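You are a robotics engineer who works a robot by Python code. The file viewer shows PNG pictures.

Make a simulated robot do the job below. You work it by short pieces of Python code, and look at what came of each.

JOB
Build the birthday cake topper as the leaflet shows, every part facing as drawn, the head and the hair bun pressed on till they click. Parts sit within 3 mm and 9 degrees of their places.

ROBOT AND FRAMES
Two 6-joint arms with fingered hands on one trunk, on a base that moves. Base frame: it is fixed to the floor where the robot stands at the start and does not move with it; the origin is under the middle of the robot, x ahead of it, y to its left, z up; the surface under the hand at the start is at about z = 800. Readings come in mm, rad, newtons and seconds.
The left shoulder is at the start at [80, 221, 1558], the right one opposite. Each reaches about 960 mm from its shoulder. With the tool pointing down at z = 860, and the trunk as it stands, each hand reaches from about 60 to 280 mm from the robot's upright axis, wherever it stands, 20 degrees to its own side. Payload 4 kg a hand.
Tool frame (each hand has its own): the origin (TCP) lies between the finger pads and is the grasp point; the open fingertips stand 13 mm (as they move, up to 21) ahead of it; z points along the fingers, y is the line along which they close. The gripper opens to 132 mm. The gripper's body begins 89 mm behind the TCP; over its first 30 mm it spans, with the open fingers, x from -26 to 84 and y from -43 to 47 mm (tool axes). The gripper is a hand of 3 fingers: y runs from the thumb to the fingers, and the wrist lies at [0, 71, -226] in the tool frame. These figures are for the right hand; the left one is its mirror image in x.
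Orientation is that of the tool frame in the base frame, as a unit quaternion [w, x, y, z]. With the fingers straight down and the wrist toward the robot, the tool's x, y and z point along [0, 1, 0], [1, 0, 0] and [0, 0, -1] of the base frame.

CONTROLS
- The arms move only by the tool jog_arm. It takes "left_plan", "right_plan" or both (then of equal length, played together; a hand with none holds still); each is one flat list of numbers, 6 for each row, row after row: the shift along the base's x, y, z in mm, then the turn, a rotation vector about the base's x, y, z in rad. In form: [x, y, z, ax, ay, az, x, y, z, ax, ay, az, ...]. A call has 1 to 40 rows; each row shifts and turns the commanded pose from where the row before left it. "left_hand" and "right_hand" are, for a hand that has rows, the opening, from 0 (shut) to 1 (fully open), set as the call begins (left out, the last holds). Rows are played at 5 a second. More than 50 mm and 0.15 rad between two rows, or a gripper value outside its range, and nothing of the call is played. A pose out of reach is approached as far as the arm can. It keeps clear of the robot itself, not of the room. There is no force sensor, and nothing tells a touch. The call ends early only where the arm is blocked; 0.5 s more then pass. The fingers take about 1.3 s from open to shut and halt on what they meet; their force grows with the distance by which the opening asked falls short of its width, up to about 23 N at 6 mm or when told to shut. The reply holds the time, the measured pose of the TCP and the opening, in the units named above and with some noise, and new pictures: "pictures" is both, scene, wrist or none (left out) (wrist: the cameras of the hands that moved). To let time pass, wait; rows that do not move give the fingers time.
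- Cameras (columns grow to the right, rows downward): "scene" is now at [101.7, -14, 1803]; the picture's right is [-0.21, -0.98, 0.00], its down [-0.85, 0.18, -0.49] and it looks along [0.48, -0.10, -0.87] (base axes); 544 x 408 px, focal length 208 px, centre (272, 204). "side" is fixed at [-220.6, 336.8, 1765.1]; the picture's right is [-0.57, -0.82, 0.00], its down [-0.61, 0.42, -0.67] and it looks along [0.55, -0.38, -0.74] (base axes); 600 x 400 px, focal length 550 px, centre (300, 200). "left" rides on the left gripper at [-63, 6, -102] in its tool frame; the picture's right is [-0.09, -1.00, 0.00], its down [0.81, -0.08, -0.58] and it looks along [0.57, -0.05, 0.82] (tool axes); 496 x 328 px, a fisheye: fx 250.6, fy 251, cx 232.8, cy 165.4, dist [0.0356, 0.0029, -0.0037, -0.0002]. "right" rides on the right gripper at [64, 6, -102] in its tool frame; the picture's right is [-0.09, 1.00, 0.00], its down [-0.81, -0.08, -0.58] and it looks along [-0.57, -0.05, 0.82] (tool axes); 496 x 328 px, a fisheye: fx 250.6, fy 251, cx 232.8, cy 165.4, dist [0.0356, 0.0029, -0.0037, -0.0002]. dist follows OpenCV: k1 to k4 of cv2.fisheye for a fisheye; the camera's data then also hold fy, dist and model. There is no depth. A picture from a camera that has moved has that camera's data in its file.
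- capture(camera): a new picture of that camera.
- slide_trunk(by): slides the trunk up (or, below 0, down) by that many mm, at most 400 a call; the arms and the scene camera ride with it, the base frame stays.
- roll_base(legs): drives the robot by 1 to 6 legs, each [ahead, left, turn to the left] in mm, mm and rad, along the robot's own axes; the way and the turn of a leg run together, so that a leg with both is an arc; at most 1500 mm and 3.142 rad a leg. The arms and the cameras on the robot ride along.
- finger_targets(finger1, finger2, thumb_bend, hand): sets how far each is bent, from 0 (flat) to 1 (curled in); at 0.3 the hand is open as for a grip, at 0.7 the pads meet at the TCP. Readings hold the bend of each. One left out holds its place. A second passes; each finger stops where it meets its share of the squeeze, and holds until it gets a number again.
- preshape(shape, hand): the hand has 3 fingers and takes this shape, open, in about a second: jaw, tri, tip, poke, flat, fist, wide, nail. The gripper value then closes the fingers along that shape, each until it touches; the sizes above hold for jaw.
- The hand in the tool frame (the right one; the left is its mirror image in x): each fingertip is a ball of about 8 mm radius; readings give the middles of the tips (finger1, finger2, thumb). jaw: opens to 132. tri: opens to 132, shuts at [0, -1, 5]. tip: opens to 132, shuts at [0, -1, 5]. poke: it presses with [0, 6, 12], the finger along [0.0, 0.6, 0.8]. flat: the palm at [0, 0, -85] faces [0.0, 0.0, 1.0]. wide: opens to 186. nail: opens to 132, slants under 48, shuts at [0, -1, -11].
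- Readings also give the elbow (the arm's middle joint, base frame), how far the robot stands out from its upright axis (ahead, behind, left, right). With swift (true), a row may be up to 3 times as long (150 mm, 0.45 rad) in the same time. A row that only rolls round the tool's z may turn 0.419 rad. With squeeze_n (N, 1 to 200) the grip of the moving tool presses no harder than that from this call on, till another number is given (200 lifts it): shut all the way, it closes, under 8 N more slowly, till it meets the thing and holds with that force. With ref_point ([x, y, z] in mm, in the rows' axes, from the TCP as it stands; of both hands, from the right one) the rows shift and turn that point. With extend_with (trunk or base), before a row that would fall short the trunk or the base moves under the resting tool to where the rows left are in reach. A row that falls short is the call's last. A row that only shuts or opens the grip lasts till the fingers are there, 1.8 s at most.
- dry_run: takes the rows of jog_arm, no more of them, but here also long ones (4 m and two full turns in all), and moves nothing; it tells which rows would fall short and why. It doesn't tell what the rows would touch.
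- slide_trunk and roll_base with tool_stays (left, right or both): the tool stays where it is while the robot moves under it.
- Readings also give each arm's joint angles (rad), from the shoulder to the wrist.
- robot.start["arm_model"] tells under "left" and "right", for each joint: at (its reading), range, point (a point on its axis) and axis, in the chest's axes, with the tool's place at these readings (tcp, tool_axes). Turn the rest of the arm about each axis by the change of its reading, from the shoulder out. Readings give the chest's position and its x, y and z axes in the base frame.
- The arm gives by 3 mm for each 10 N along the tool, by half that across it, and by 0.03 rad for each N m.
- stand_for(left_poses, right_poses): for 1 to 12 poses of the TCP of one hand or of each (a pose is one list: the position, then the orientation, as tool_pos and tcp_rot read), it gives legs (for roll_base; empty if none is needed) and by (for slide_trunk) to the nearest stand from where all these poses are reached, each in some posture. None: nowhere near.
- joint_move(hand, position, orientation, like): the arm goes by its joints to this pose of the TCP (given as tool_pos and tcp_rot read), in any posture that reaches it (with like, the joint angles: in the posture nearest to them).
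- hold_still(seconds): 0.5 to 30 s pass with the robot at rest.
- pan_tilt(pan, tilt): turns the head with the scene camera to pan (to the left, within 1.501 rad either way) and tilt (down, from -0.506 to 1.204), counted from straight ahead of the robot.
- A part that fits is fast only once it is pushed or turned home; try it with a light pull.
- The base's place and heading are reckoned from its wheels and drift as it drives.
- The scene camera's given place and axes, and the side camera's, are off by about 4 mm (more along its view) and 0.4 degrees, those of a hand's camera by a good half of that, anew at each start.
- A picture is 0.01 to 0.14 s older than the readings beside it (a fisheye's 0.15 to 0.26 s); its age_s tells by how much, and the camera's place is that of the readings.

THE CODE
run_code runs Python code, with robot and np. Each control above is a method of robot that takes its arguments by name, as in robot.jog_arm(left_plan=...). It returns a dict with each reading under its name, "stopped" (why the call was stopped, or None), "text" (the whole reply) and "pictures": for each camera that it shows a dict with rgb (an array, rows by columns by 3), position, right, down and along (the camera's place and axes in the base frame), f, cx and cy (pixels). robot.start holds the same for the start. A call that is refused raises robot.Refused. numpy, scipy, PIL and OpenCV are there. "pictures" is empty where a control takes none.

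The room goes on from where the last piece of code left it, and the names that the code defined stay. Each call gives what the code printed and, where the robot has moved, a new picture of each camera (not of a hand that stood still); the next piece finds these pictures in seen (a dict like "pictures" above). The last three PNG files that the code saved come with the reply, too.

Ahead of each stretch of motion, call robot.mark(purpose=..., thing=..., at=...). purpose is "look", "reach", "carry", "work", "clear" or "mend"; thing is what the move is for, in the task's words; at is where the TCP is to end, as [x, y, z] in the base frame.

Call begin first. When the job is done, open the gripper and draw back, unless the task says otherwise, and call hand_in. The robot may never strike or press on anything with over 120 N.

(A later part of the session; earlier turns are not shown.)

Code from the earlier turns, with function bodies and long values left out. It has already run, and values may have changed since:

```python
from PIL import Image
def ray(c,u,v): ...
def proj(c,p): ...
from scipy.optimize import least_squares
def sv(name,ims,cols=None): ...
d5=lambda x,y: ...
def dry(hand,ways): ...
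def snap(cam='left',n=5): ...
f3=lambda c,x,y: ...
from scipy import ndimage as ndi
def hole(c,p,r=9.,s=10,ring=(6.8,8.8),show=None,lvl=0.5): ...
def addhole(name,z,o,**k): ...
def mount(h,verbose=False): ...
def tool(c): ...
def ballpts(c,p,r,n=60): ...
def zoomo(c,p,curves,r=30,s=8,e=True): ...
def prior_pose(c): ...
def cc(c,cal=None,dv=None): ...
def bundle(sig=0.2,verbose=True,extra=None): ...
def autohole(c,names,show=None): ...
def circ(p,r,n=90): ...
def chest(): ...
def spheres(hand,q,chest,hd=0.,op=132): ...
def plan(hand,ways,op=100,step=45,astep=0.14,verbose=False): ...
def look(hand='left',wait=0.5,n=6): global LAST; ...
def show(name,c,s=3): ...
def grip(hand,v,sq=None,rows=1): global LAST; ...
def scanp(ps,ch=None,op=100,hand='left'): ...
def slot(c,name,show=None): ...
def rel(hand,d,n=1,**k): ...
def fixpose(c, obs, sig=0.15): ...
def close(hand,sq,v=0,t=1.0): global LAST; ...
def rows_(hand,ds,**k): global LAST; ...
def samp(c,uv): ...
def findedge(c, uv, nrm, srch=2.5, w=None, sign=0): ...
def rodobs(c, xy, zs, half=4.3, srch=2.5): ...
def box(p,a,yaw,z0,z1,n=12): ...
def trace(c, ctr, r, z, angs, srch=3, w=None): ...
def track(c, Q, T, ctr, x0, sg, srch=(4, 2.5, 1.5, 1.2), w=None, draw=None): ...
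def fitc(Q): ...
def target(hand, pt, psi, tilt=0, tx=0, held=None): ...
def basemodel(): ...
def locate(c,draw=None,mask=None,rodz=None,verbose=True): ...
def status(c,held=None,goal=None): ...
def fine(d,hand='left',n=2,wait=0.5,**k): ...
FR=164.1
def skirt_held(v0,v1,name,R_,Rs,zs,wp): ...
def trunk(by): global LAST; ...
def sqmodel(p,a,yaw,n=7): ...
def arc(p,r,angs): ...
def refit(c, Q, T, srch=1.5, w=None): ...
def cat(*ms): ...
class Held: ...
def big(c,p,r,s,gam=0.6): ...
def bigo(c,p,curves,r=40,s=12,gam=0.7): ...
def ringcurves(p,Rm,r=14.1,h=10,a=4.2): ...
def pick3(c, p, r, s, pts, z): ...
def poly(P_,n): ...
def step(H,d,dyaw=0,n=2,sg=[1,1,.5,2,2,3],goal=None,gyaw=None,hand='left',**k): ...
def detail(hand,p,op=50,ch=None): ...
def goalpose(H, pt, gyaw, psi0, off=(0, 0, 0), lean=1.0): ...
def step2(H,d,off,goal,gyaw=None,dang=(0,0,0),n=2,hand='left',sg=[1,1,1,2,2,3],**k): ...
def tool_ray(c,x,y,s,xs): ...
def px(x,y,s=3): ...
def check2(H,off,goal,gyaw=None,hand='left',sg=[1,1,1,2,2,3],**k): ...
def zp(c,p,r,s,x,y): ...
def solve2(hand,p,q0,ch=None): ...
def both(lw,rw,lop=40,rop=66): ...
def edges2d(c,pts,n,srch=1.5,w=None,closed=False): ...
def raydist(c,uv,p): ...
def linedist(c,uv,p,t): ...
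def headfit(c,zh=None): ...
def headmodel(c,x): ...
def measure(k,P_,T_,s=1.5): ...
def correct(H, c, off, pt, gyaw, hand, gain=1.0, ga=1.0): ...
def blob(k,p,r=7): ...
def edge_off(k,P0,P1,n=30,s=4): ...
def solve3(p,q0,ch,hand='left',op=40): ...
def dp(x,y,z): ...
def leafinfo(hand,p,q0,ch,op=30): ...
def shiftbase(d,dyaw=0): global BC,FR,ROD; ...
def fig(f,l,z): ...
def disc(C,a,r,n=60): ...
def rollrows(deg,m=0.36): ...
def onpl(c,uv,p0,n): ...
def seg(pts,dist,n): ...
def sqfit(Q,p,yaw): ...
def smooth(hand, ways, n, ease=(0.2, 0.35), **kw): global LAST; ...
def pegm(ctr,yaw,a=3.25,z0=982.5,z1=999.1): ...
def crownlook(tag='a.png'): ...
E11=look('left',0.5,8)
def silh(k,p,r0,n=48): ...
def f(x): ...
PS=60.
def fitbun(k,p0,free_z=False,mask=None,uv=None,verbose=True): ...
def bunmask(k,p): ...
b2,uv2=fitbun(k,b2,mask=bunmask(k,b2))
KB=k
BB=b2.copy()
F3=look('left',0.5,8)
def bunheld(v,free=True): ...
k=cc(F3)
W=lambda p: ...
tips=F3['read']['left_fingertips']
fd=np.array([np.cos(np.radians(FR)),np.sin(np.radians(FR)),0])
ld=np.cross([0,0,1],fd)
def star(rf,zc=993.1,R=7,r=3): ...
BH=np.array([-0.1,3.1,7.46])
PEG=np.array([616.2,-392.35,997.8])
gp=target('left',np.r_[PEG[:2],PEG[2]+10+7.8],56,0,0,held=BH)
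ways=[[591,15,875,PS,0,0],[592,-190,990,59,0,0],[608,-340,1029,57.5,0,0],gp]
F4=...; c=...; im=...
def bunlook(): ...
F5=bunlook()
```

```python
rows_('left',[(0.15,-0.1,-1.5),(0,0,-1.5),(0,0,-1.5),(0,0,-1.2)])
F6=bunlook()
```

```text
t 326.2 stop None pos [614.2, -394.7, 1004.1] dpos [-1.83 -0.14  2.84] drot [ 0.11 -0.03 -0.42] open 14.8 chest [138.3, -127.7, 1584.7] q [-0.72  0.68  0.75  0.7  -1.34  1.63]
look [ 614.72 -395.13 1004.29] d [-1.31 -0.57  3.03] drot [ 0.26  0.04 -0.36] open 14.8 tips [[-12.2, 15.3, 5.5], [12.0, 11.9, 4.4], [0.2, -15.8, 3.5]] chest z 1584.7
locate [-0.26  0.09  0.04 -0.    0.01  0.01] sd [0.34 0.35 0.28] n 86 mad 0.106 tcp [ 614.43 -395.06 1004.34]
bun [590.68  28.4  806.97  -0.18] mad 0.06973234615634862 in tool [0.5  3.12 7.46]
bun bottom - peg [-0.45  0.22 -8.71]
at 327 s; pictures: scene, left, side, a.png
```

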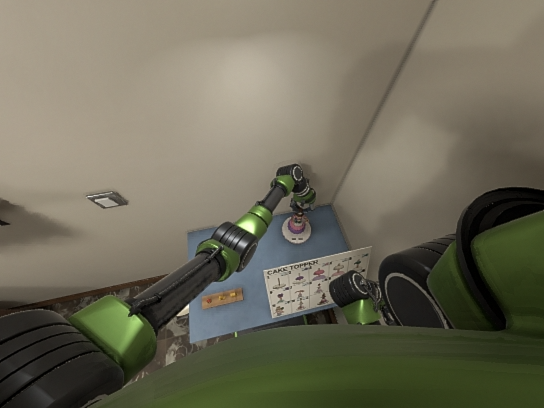

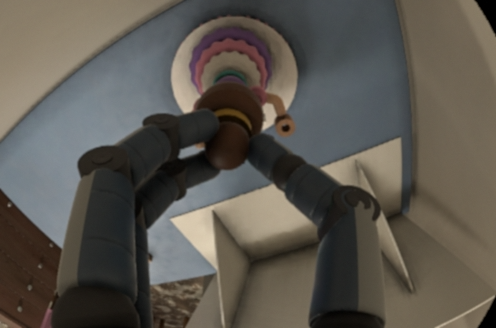

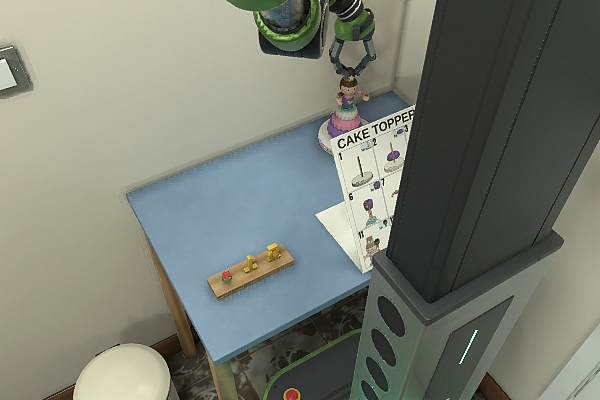

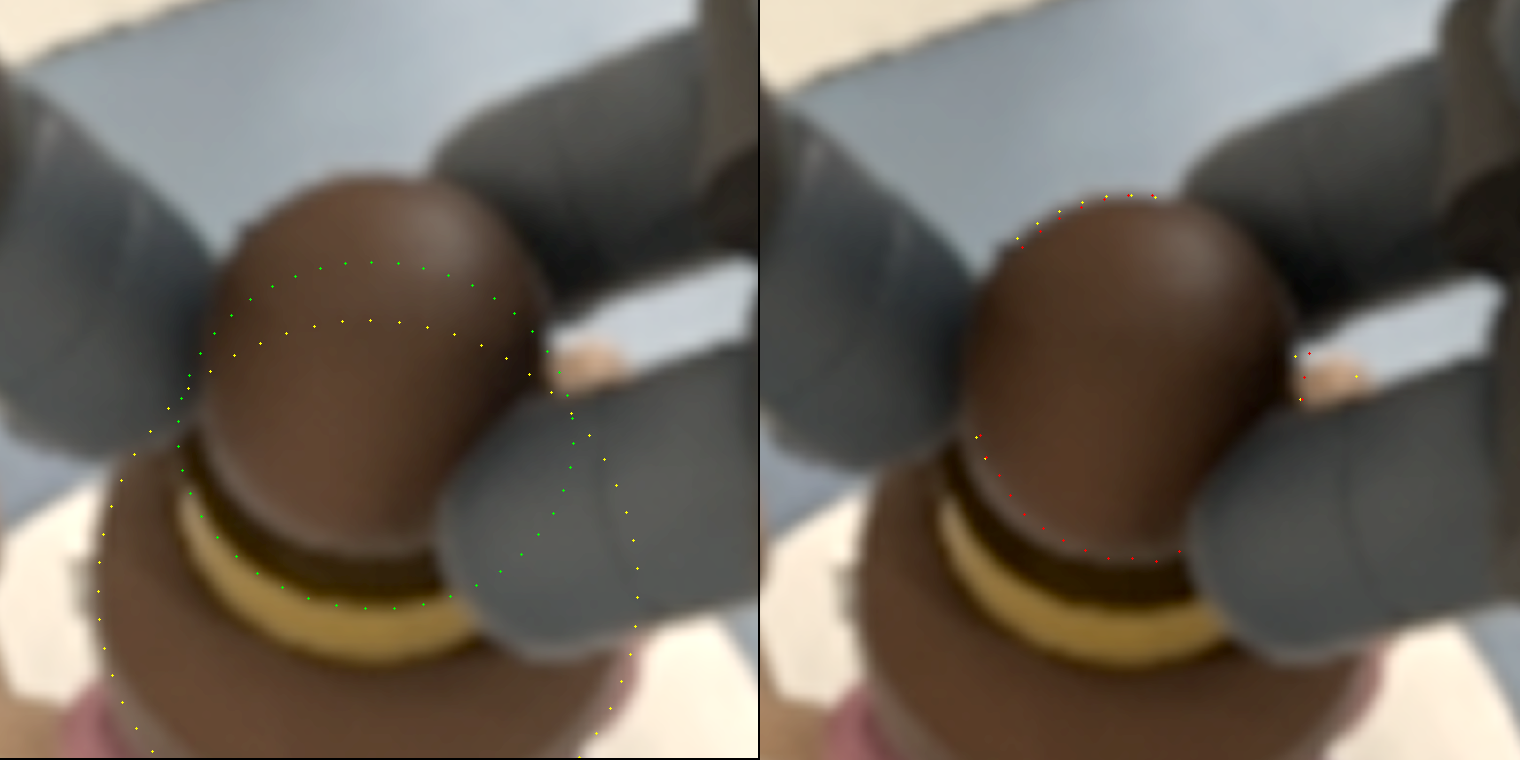

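```python
robot.mark(purpose='work',thing='hair bun',at=[614.5,-395,1002.5])
rows_('left',[(0,0,-1.2)]*5,left_hand=0,squeeze_n=18)
F7=bunlook()
```

```text
t 327.8 stop None pos [615.7, -396.3, 1002.2] dpos [-0.33 -1.74  6.94] drot [ 0.08 -0.14 -0.42] open 15.4 chest [138.0, -125.8, 1584.8] q [-0.72  0.69  0.73  0.7  -1.33  1.62]
look [ 616.07 -396.15 1002.19] d [ 0.04 -1.59  6.93] drot [ 0.12 -0.08 -0.36] open 15.4 tips [[-12.0, 15.7, 3.8], [12.0, 11.9, 4.4], [0.0, -13.8, 2.0]] chest z 1584.7
locate [-1.35  0.9   0.36  0.02  0.03 -0.  ] sd [0.4  0.39 0.29] n 88 mad 0.097 tcp [ 614.68 -395.21 1002.59]
bun [590.35  29.4  806.97  -0.05] mad 0.06160478179253624 in tool [1.29 3.81 7.47]
bun bottom - peg [ -0.45   1.06 -10.47]
at 329 s; pictures: scene, side, a.png
```

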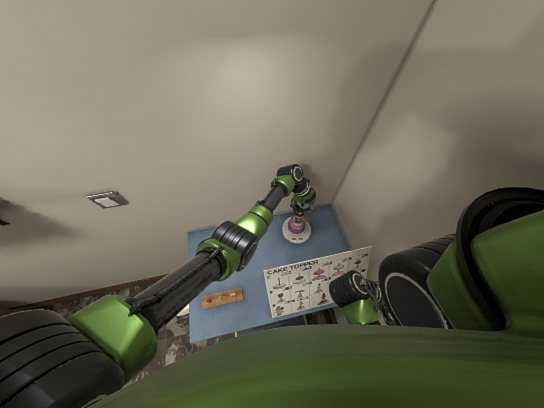

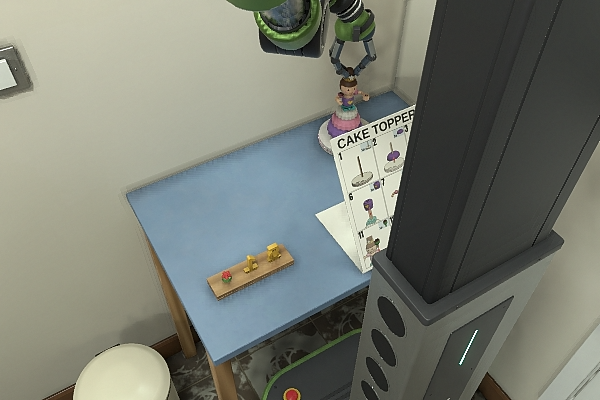

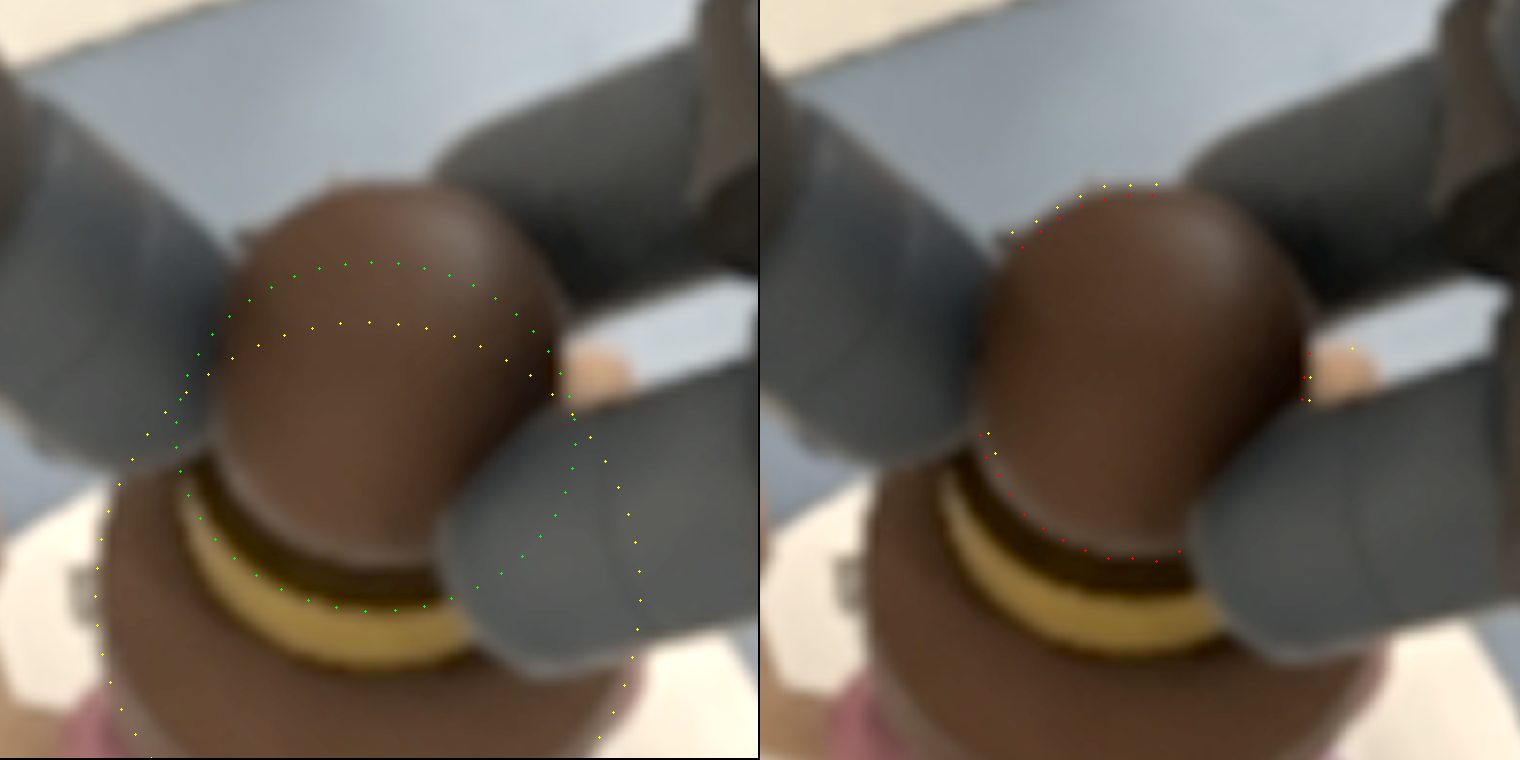

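```python
rows_('left',[(-0.3,0.25,-1.3)]*3,left_hand=0,squeeze_n=21)
F8=bunlook()
```

```text
t 329.8 stop None pos [614.1, -395.6, 1002.3] dpos [-1.03 -1.79 10.94] drot [ 0.15 -0.29 -0.28] open 17.1 chest [135.4, -127.2, 1583.5] q [-0.72  0.69  0.72  0.7  -1.32  1.62]
look [ 615.36 -395.64 1001.81] d [ 0.22 -1.82 10.45] drot [ 0.22 -0.3  -0.32] open 17.1 tips [[-12.0, 15.7, 3.8], [12.0, 11.6, 4.1], [-0.5, -14.2, 2.5]] chest z 1583.4
locate [-0.49  0.22  0.29 -0.    0.02  0.  ] sd [0.36 0.35 0.29] n 86 mad 0.134 tcp [ 614.82 -395.43 1002.12]
bun [591.28  30.6  806.97   1.34] mad 0.20947825816608778 in tool [1.09 5.32 7.47]
bun bottom - peg [  0.75   2.   -10.92]
at 331 s; pictures: scene, side, a.png
```

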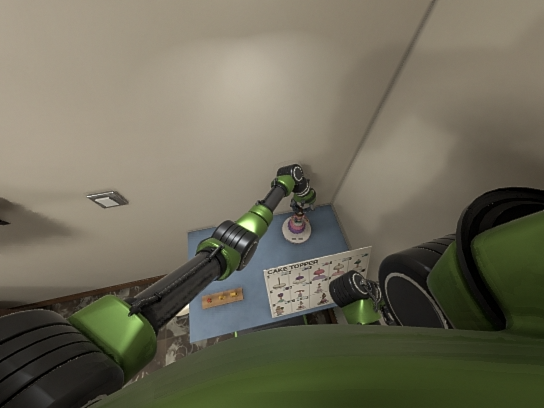

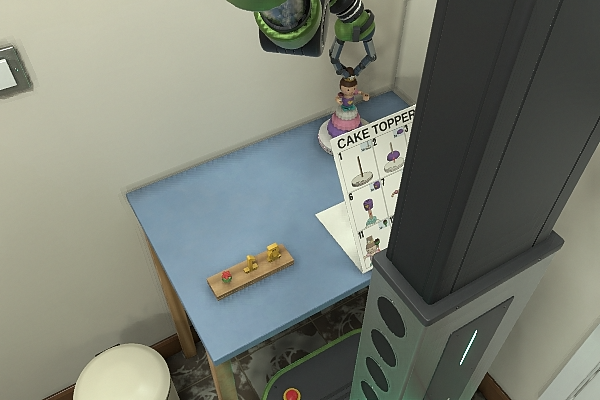

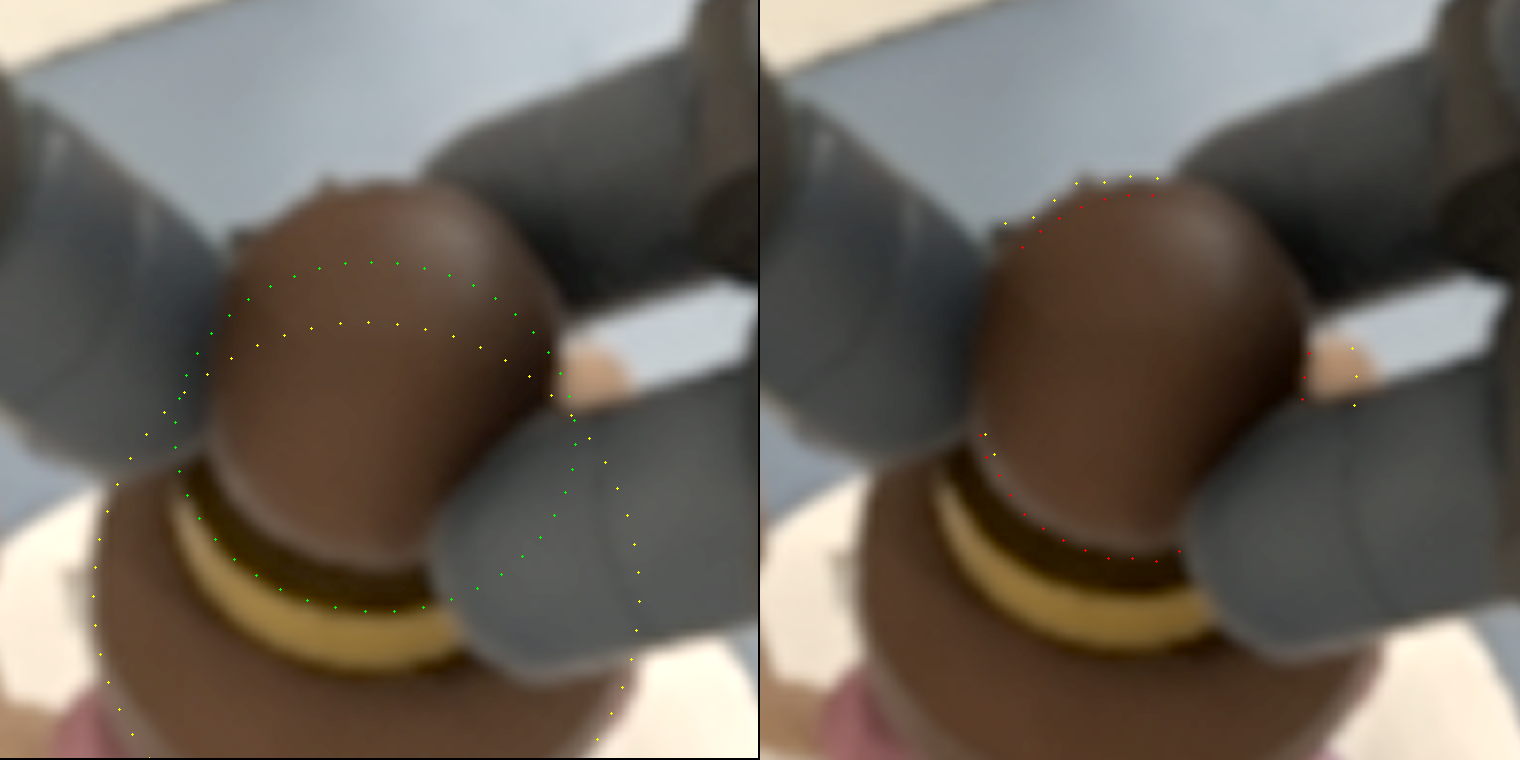

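```python
rows_('left',[(0.3,-0.25,2.5),(0.3,-0.25,2.5),(0.2,-0.1,2.5),(0,0,2.2),(0,0,1.3),(0,0,1),(0,0,1)],left_hand=0,squeeze_n=16)
F9=bunlook()
def pair(vs,name='b.png'):
    sv(name,[big(cc(v),np.r_[PEG[:2],993],36,7,0.55)[::-1,::-1] for v in vs])
pair([F6,F8,F9])
```

```text
t 332.9 stop None pos [615.5, -394.8, 1004.7] dpos [-0.43 -0.39  0.34] drot [ 0.29  0.15 -0.28] open 14.8 chest [137.5, -127.4, 1583.6] q [-0.72  0.67  0.76  0.7  -1.34  1.64]
look [ 615.62 -394.94 1006.28] d [-0.32 -0.53  1.92] drot [ 0.17  0.08 -0.3 ] open 14.7 tips [[-11.4, 14.7, 4.8], [12.3, 12.2, 4.2], [-0.1, -13.6, 3.8]] chest z 1583.7
locate [-1.1   0.41  0.67  0.01  0.03  0.01] sd [0.41 0.36 0.31] n 91 mad 0.123 tcp [ 614.47 -394.53 1006.98]
bun [590.91  28.88 806.97  -0.16] mad 0.05699544618661659 in tool [0.54 3.64 7.46]
bun bottom - peg [-0.18  1.19 -6.08]
at 334 s; pictures: scene, left, side, a.png, b.png
```

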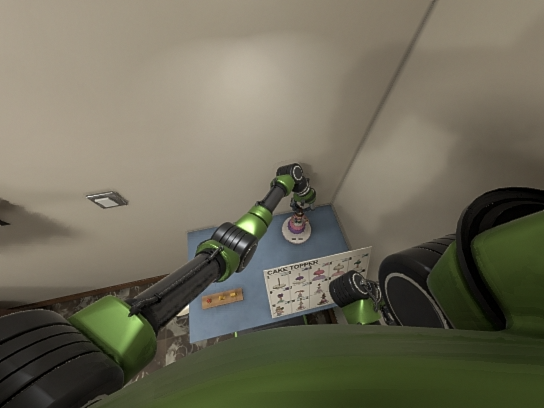

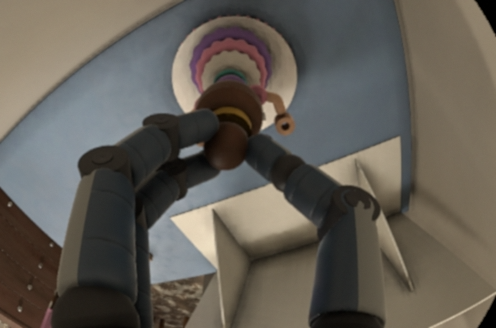

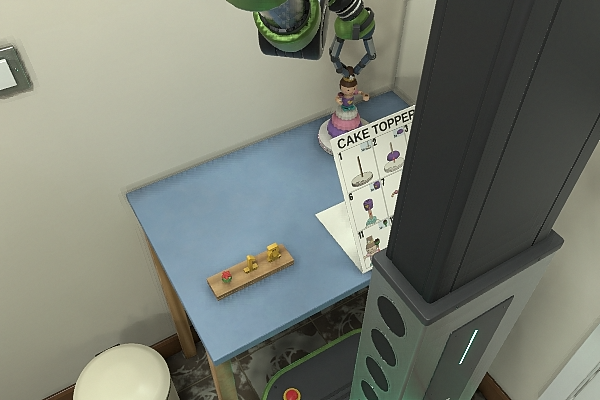

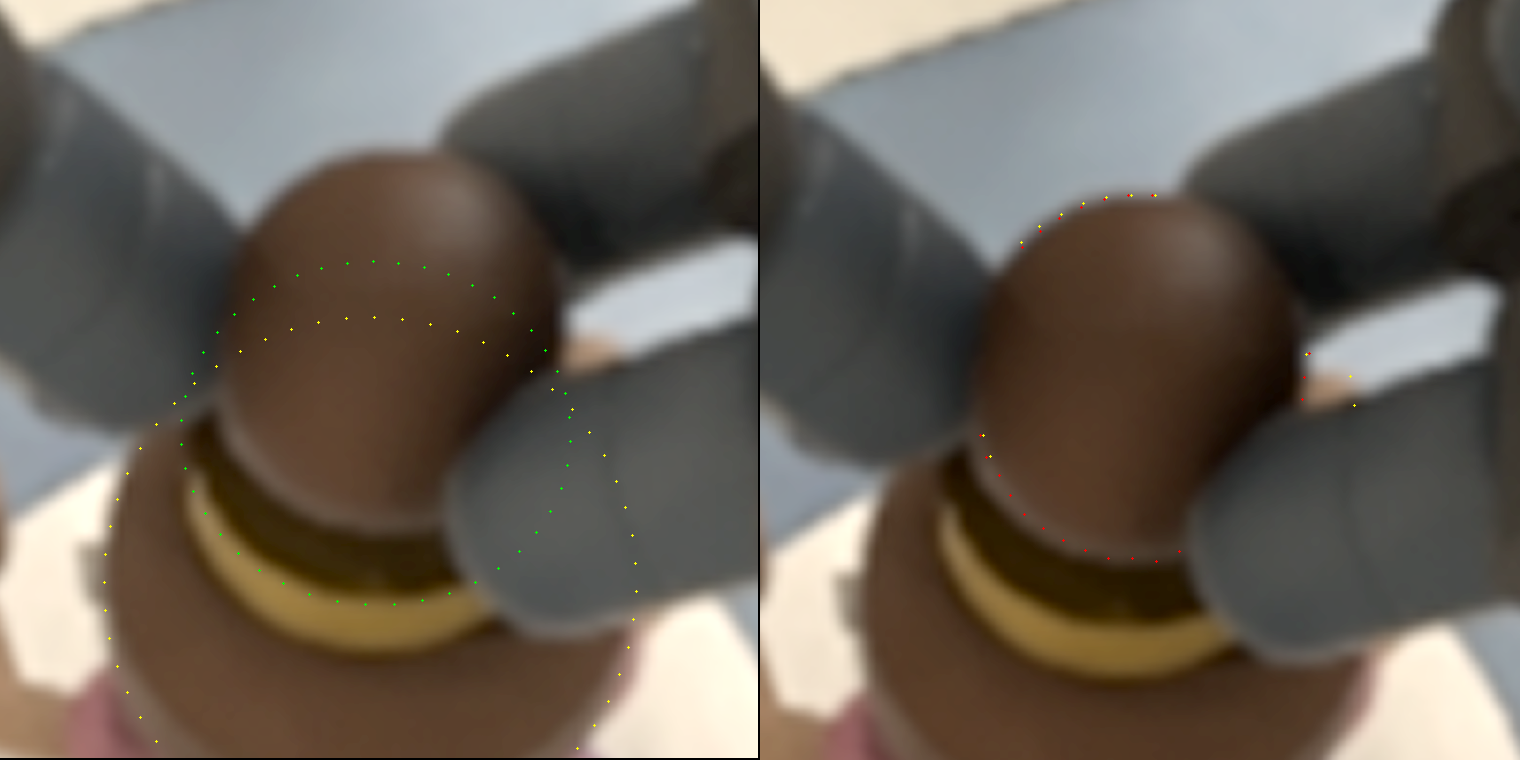

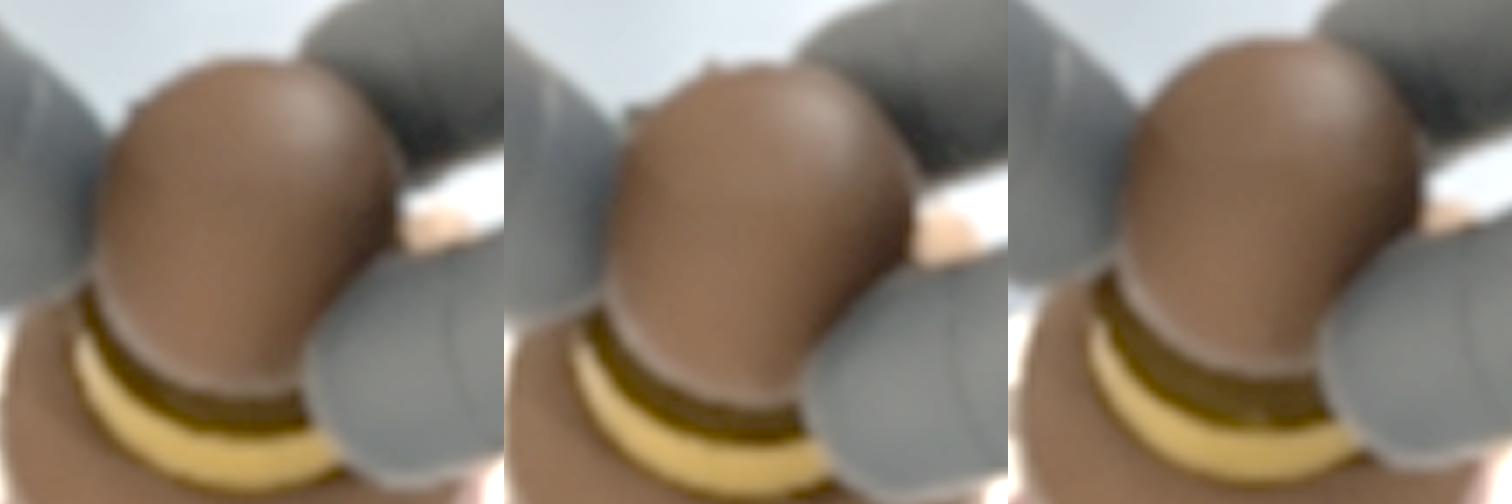

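```python
robot.mark(purpose='mend',thing='hair bun',at=[614.5,-395.3,1015])
rows_('left',[(0,-0.3,2),(0,-0.3,2.5),(0,-0.2,2.5),(0,0,1.5)])
F10=bunlook()
```

```text
t 334.8 stop None pos [615.6, -394.6, 1013.8] dpos [-0.33  0.61  0.94] drot [ 0.14  0.08 -0.28] open 14.7 chest [138.5, -129.1, 1584.1] q [-0.72  0.67  0.8   0.7  -1.37  1.66]
look [ 615.87 -394.5  1013.28] d [-0.07  0.71  0.42] drot [ 0.15  0.08 -0.31] open 14.7 tips [[-11.4, 14.7, 4.8], [12.3, 12.2, 4.2], [-0.1, -13.6, 3.8]] chest z 1584.1
locate [-0.47  0.07  0.72 -0.    0.03  0.01] sd [0.38 0.35 0.32] n 88 mad 0.093 tcp [ 615.35 -394.44 1014.02]
bun [590.9   28.72 806.97  -0.14] mad 0.03885440078596514 in tool [0.47 3.51 7.46]
bun bottom - peg [0.69 1.12 0.96]
at 335 s; pictures: scene, left, side, a.png
```

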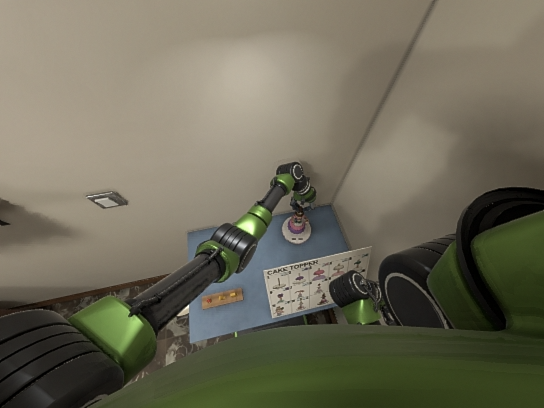

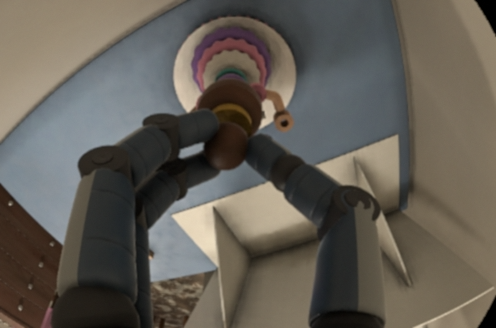

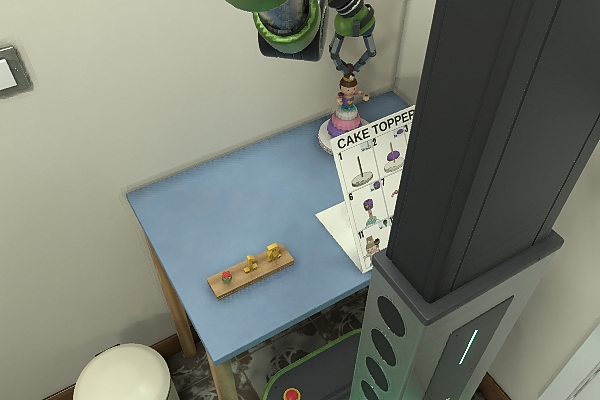

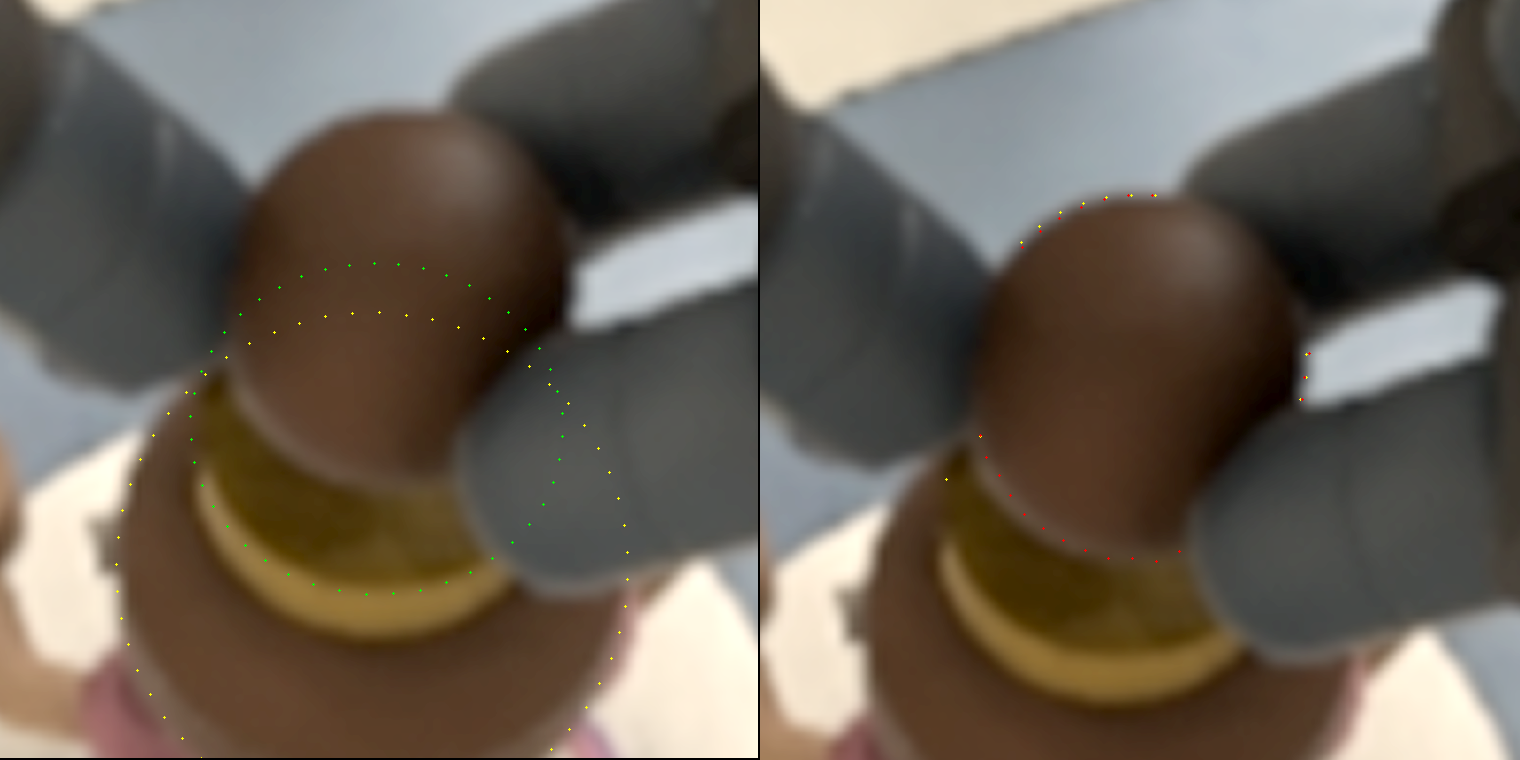

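```python
def figcheck(v):
    c=cc(v);A=np.degrees(np.arctan2(*(c['position'][:2]-PEG[:2])[::-1]))
    out=[]
    # head outline, left and right
    P=ballpts(c,np.r_[PEG[:2],961.5],21.6,120);uv=proj(c,P);u0=proj(c,np.r_[PEG[:2],961.5]);n=uv-u0;n/=np.linalg.norm(n,axis=1)[:,None]
    o,g=findedge(c,uv,n,3,None);D=np.linalg.norm(c['position']-np.r_[PEG[:2],961.5])/250
    a=np.degrees(np.arctan2(n[:,1],-n[:,0]));L_=(np.abs(a)>160)&(g>2);R_=(a<-5)&(a>-30)&(g>2);B_=(np.abs(a+90)<25)&(g>1)
    print('head left/right/bottom px',np.median(o[L_]).round(2),np.median(o[R_]).round(2),np.median(o[B_]).round(2),'mm/px',round(D,2),end=' | ')
    for z,r in((988.4,13.6),(980.4,13.3)):
        Q,T=arc(np.r_[PEG[:2],z],r,A+np.arange(-25,12,3));uv=proj(c,Q);n=proj(c,Q+np.cross(T,[0,0,1])*.5)-uv;n/=np.linalg.norm(n,axis=1)[:,None];o,g=findedge(c,uv,n,3.2,None);print('crown',z,np.median(o).round(2),end=' ')
    Q,T=trace(c,[579.7,-421],7.6,939.7,np.arange(0,360,10),2.5);print('ring',fitc(Q)[0])
for v in (E11,F4,F5,F6,F7,F8,F9,F10): figcheck(v)
sv('a.png',[big(cc(v),np.r_[PEG[:2],930],110,2.3,0.6)[::-1,::-1] for v in (F5,F9,F10)])
```

```text
head left/right/bottom px 1.18 -1.27 0.44 mm/px 0.57 | crown 988.4 -0.1 crown 980.4 0.69 ring [ 579.8  -421.33    7.44]
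head left/right/bottom px 1.11 1.54 0.28 mm/px 0.71 | crown 988.4 3.12 crown 980.4 0.52 ring [ 579.8  -421.48    7.5 ]
head left/right/bottom px 1.09 1.59 0.15 mm/px 0.66 | crown 988.4 -0.29 crown 980.4 0.68 ring [ 579.74 -421.31    7.45]
head left/right/bottom px 1.32 1.77 0.32 mm/px 0.64 | crown 988.4 -0.07 crown 980.4 0.79 ring [ 579.86 -421.38    7.47]
head left/right/bottom px 0.47 2.18 0.79 mm/px 0.64 | crown 988.4 0.08 crown 980.4 0.96 ring [ 580.01 -421.11    7.46]
head left/right/bottom px 0.95 1.5 0.76 mm/px 0.63 | crown 988.4 0.64 crown 980.4 1.4 ring [ 579.77 -421.54    7.53]
head left/right/bottom px 0.65 1.68 0.43 mm/px 0.65 | crown 988.4 -0.75 crown 980.4 0.29 ring [ 579.68 -421.3     7.49]
head left/right/bottom px 0.5 1.86 0.38 mm/px 0.68 | crown 988.4 -0.69 crown 980.4 0.11 ring [ 579.72 -421.27    7.46]
at 335 s; pictures: a.png
```

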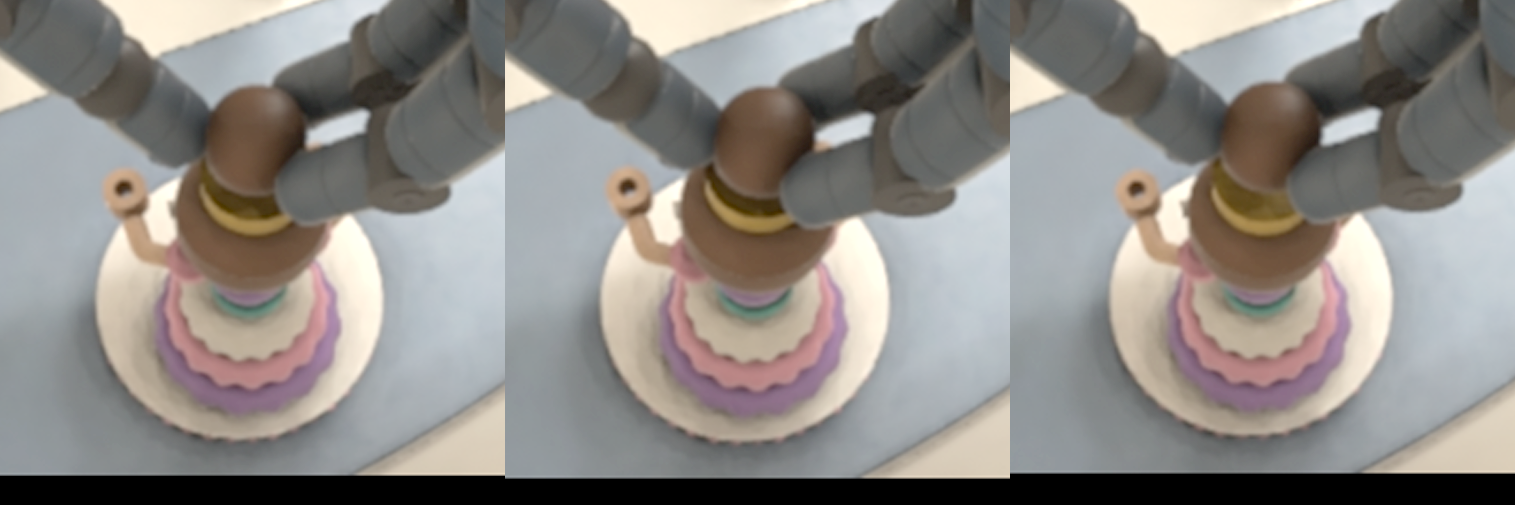

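```python
rows_('left',[(-0.3,-0.2,-1),(-0.1,0,-1.5),(0,0,-2),(0,0,-2),(0,0,-2),(0,0,-1.5),(0,0,-1)])
F11=look('left',0.5,8);c=locate(F11)
grip('left',0.19,rows=1)
F12=look('left',0.5,10);c=locate(F12)
sv('a.png',[bigo(cc(v),np.r_[PEG[:2],995],[(arc(np.r_[PEG[:2],988.4],13.6,np.arange(0,360,8))[0],(0,255,0)),(arc(np.r_[PEG[:2],996.2],11.5,np.arange(0,360,8))[0],(255,0,0))],r=48,s=7.9) for v in (F11,F12)])
```

```text
t 337.0 stop None pos [614.1, -395.7, 1004.0] dpos [-1.43 -0.29  2.14] drot [ 0.14  0.08 -0.28] open 14.7 chest [138.4, -129.0, 1584.2] q [-0.72  0.68  0.75  0.7  -1.34  1.63]
look [ 614.82 -396.15 1004.28] d [-0.71 -0.73  2.42] drot [ 0.17  0.07 -0.29] open 14.7 tips [[-11.4, 14.7, 4.8], [12.3, 12.2, 4.2], [-0.1, -13.6, 3.8]] chest z 1584.2
locate [-0.2   0.61  0.64  0.01  0.01  0.01] sd [0.35 0.37 0.31] n 88 mad 0.097 tcp [ 614.6  -395.51 1004.94]
t 338.8 stop None pos [614.0, -395.5, 1003.5] dpos [-1.53 -0.09  1.64] drot [ 0.14  0.08 -0.28] open 25.7 chest [138.5, -129.1, 1584.1] q [-0.72  0.68  0.75  0.7  -1.34  1.63]
[[-11.7, 20.4, 4.6], [12.1, 20.5, 4.5], [0.8, -20.5, 4.5]] [0.63, 0.63, 0.62]
look [ 614.81 -396.1  1003.93] d [-0.72 -0.68  2.07] drot [ 0.17  0.08 -0.29] open 25.9 tips [[-11.7, 20.4, 4.6], [12.1, 20.5, 4.5], [0.8, -20.5, 4.5]] chest z 1584.1
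locate [-0.18  0.67  0.61  0.01  0.02  0.01] sd [0.35 0.37 0.31] n 86 mad 0.085 tcp [ 614.6  -395.4  1004.57]
at 339 s; pictures: scene, left, side, a.png
```

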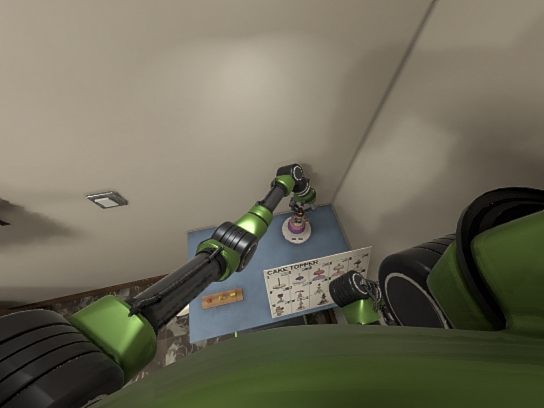

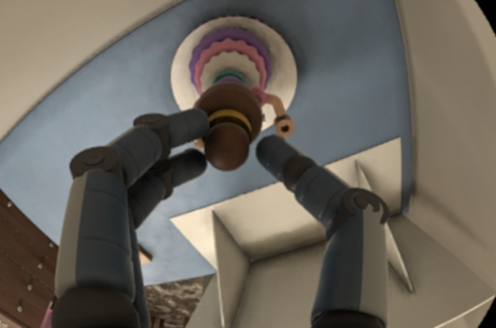

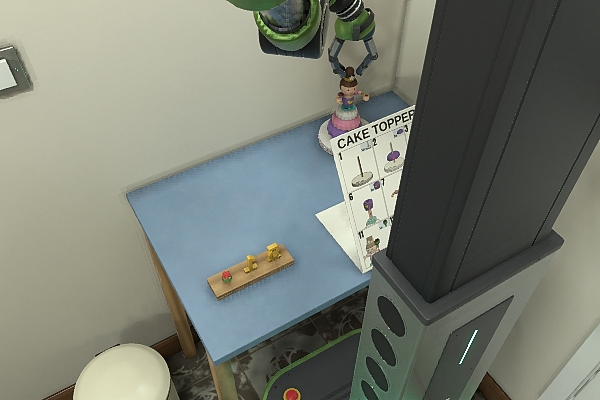

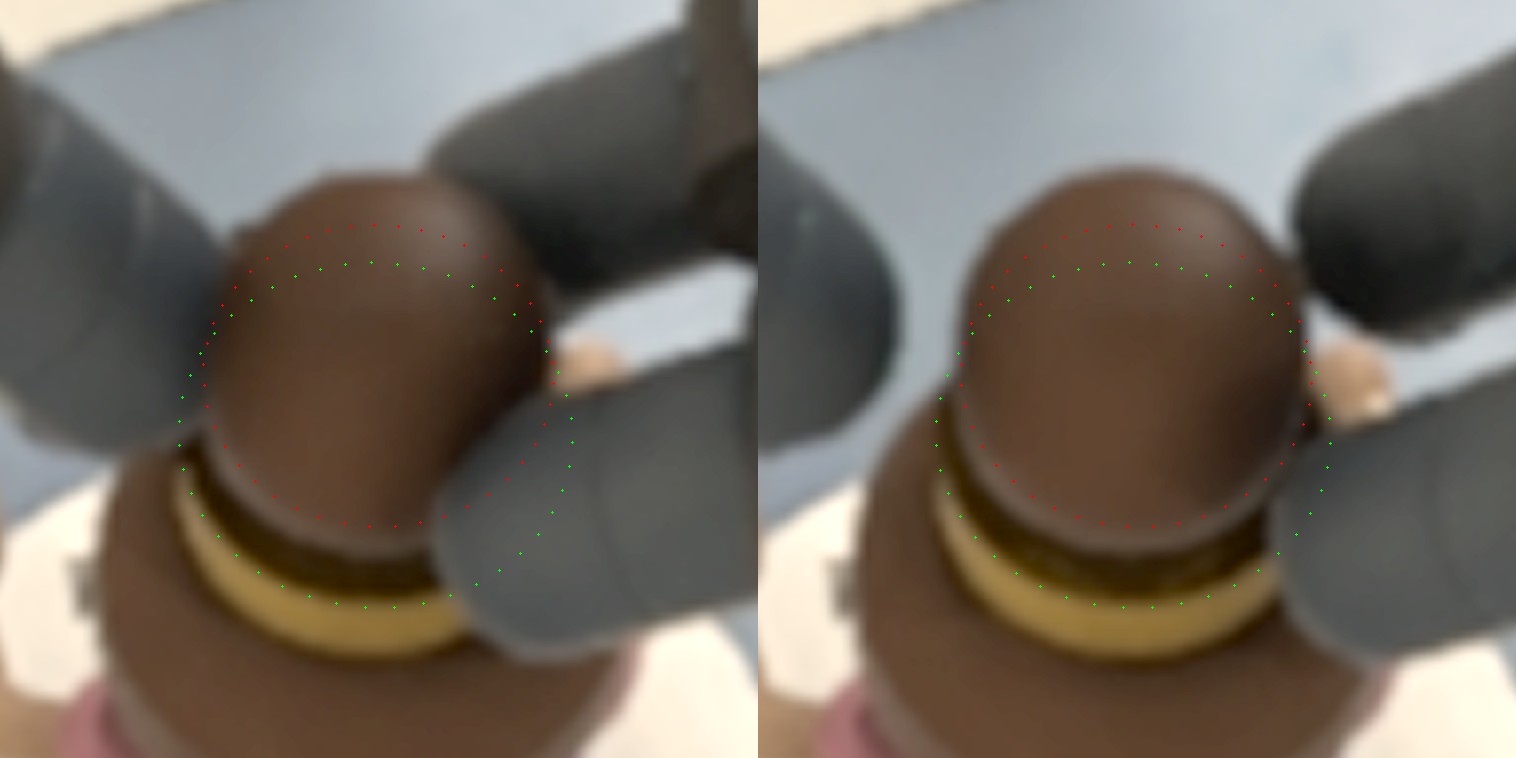

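```python
def bunz(v,rng=((60,118),(-125,-62),(150,178),(5,25)),show_=True,z0=996.8):
    c=cc(v);p0=np.r_[PEG[:2],z0];P=ballpts(c,p0,11.9,90);uv=proj(c,P);u0=proj(c,p0);n=uv-u0;n/=np.linalg.norm(n,axis=1)[:,None]
    a=np.degrees(np.arctan2(n[:,1],-n[:,0]));k=np.zeros(len(a),bool)
    for lo,hi in rng: k|=(a>lo)&(a<hi)
    ts=np.arange(-3.5,3.51,0.1);pts=[]
    for u,d,an in zip(uv[k],n[k],a[k]):
        s=samp(c,u+ts[:,None]*d).astype(float);g=np.gradient(ndi.gaussian_filter1d(s[:,2],3));pts.append(u+ts[(g if an>0 else -g).argmax()]*d)
    pts=np.array(pts);d0=np.array([ray(c,*u) for u in pts]);S=np.array([1/11.58,1/11.58,1/13.34]);d=d0*S;d/=np.linalg.norm(d,axis=1)[:,None]
    lat=np.cross(p0-c['position'],[0,0,1]);lat/=np.linalg.norm(lat)
    f=lambda x:(np.linalg.norm(np.cross(d,(p0+x[0]*lat+[0,0,x[1]]-c['position'])*S),axis=1)-1-x[2]/11.5)*11.5/0.25
    r=least_squares(f,[0,0,0],loss='cauchy')
    A=np.degrees(np.arctan2(*(c['position'][:2]-PEG[:2])[::-1]));oo=[]
    for z,rr in((988.4,13.6),(980.4,13.3)):
        Q,T=arc(np.r_[PEG[:2],z],rr,A+np.arange(-25,12,3));u=proj(c,Q);nn=proj(c,Q+np.cross(T,[0,0,1])*.5)-u;nn/=np.linalg.norm(nn,axis=1)[:,None];o,g=findedge(c,u,nn,2.6,None);oo.append(np.median(o))
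    dzc=-(np.mean(oo)-0.3)*1.05
    print('bun bottom z',round(z0+r.x[1]-7.8,2),'lat',r.x[0].round(2),'dr',r.x[2].round(2),'crown dz',round(dzc,2),'=> gap',round(z0+r.x[1]-7.8-988.4-dzc,2),'tcp',c['tcp'])
    return zoomo(c,p0,[(pts,(255,255,0))],r=36,s=7)[::-1,::-1]
ims=[bunz(F12)]+[bunz(v,((70,105),(-130,-80))) for v in (F6,F7,F8,F11)]+[bunz(F9,((70,120),(-130,-80)),z0=999)]
sv('a.png',ims,3)
```

```text
bun bottom z 989.13 lat -0.28 dr 0.43 crown dz 0.34 => gap 0.39 tcp [ 614.6  -395.4  1004.57]
bun bottom z 988.55 lat -0.46 dr 0.45 crown dz -0.06 => gap 0.21 tcp [ 614.43 -395.06 1004.34]
bun bottom z 987.56 lat 0.22 dr 0.46 crown dz -0.23 => gap -0.61 tcp [ 614.68 -395.21 1002.59]
bun bottom z 987.44 lat 0.05 dr 0.57 crown dz -0.76 => gap -0.2 tcp [ 614.82 -395.43 1002.12]
bun bottom z 988.69 lat -0.12 dr 0.51 crown dz 0.37 => gap -0.08 tcp [ 614.6  -395.51 1004.94]
bun bottom z 991.6 lat 0.62 dr 0.37 crown dz 0.56 => gap 2.64 tcp [ 614.47 -394.53 1006.98]
at 339 s; pictures: a.png
```

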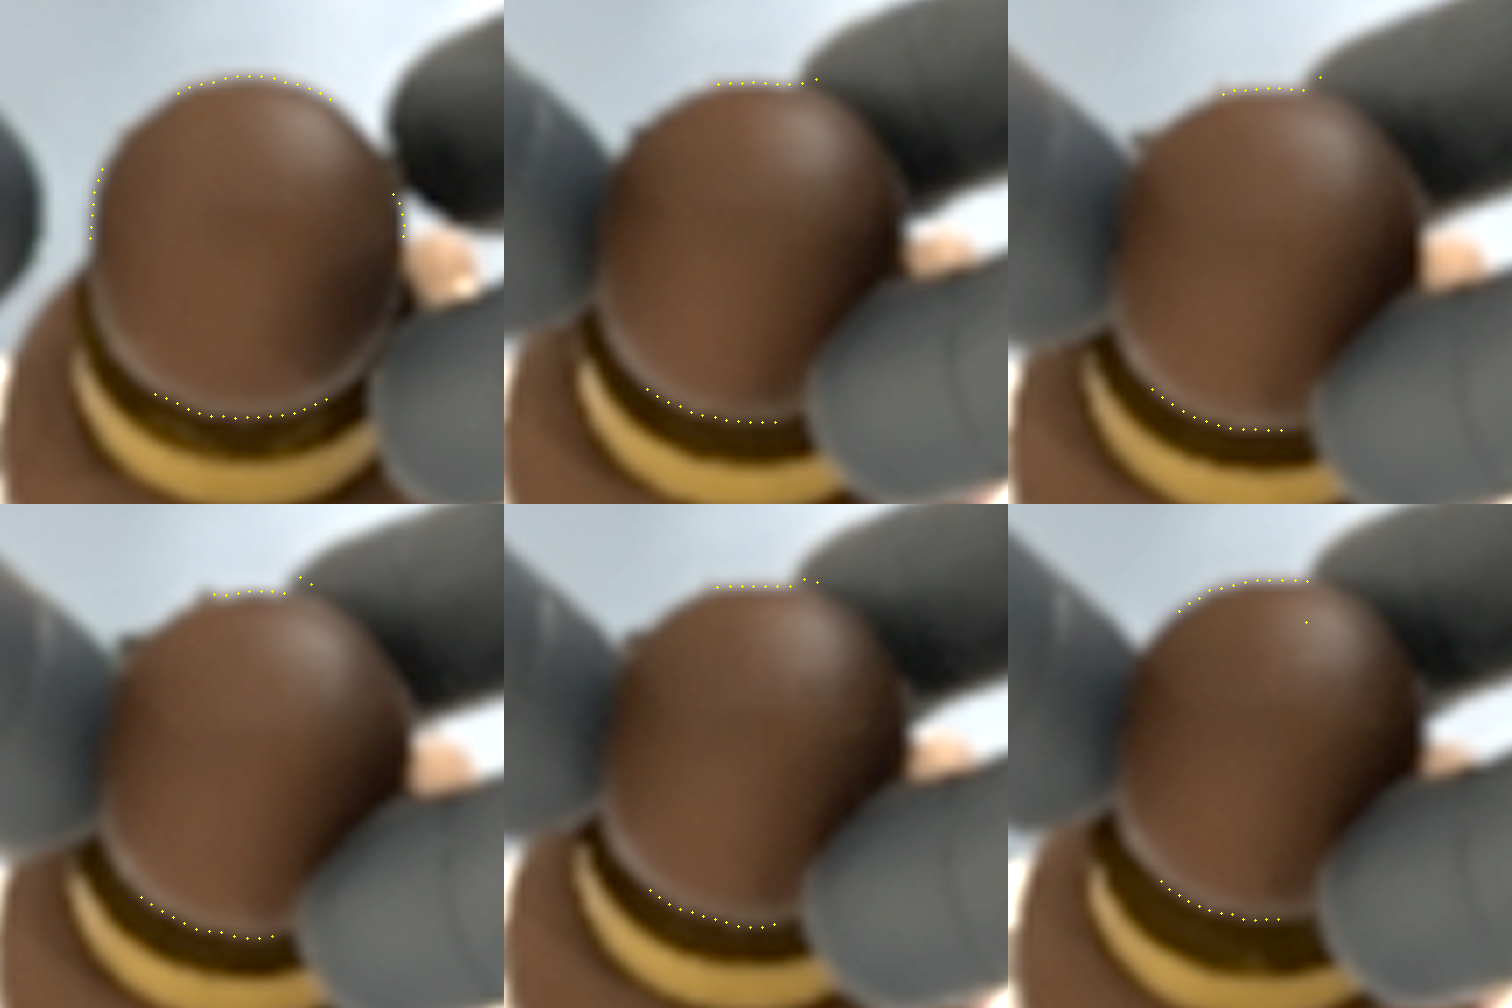

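```python
rows_('left',[(0.15,0.4,2.5),(0.1,0.3,2.5)])
F13=look('left',0.5,6);c=locate(F13);print('bun in tool',c['Rt'].T@(np.r_[PEG[:2],996.6]-c['tcp']))
close('left',18,t=0.6)
F14=look('left',0,10);c=locate(F14)
sv('a.png',[bunz(F13),bunz(F14,((70,105),(-130,-80)))])
```

```text
t 340.1 stop None pos [615.0, -395.1, 1008.6] dpos [-0.78 -0.39  1.74] drot [ 0.14  0.08 -0.28] open 26.2 chest [138.4, -129.1, 1584.1] q [-0.72  0.67  0.78  0.7  -1.35  1.65]
look [ 614.86 -394.97 1008.24] d [-0.93 -0.25  1.38] drot [ 0.19  0.09 -0.3 ] open 26.2 tips [[-11.7, 20.4, 4.6], [12.1, 20.5, 4.5], [0.8, -20.5, 4.5]] chest z 1584.1
locate [-0.75  0.27  0.55  0.    0.03  0.01] sd [0.39 0.35 0.31] n 90 mad 0.121 tcp [ 614.05 -394.7  1008.82]
bun in tool [-0.51  3.13 12.22]
t 341.8 stop None pos [614.6, -394.6, 1008.9] dpos [-1.18  0.11  2.04] drot [ 0.14  0.08 -0.28] open 14.3 chest [138.6, -129.2, 1584.1] q [-0.72  0.67  0.78  0.7  -1.35  1.65]
[[-11.5, 15.1, 5.7], [11.8, 15.2, 4.6], [-0.3, -15.1, 3.5]] [0.66, 0.66, 0.66]
   342.4 14.3 [[-11.5, 15.1, 5.7], [11.7, 13.9, 5.7], [-0.3, -15.1, 3.5]] [614.9, -394.6, 1009.0]
look [ 614.76 -394.62 1008.69] d [-1.03  0.09  1.83] drot [ 0.19  0.09 -0.3 ] open 14.3 tips [[-11.5, 15.1, 5.7], [11.7, 13.9, 5.7], [-0.3, -15.1, 3.5]] chest z 1584.1
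locate [-0.86  0.28  0.34  0.    0.02  0.01] sd [0.39 0.35 0.3 ] n 91 mad 0.107 tcp [ 613.85 -394.35 1009.05]
bun bottom z 988.99 lat -0.22 dr 0.44 crown dz 0.42 => gap 0.17 tcp [ 614.05 -394.7  1008.82]
bun bottom z 990.67 lat -0.24 dr 0.25 crown dz 0.55 => gap 1.72 tcp [ 613.85 -394.35 1009.05]
at 342 s; pictures: scene, left, side, a.png
```

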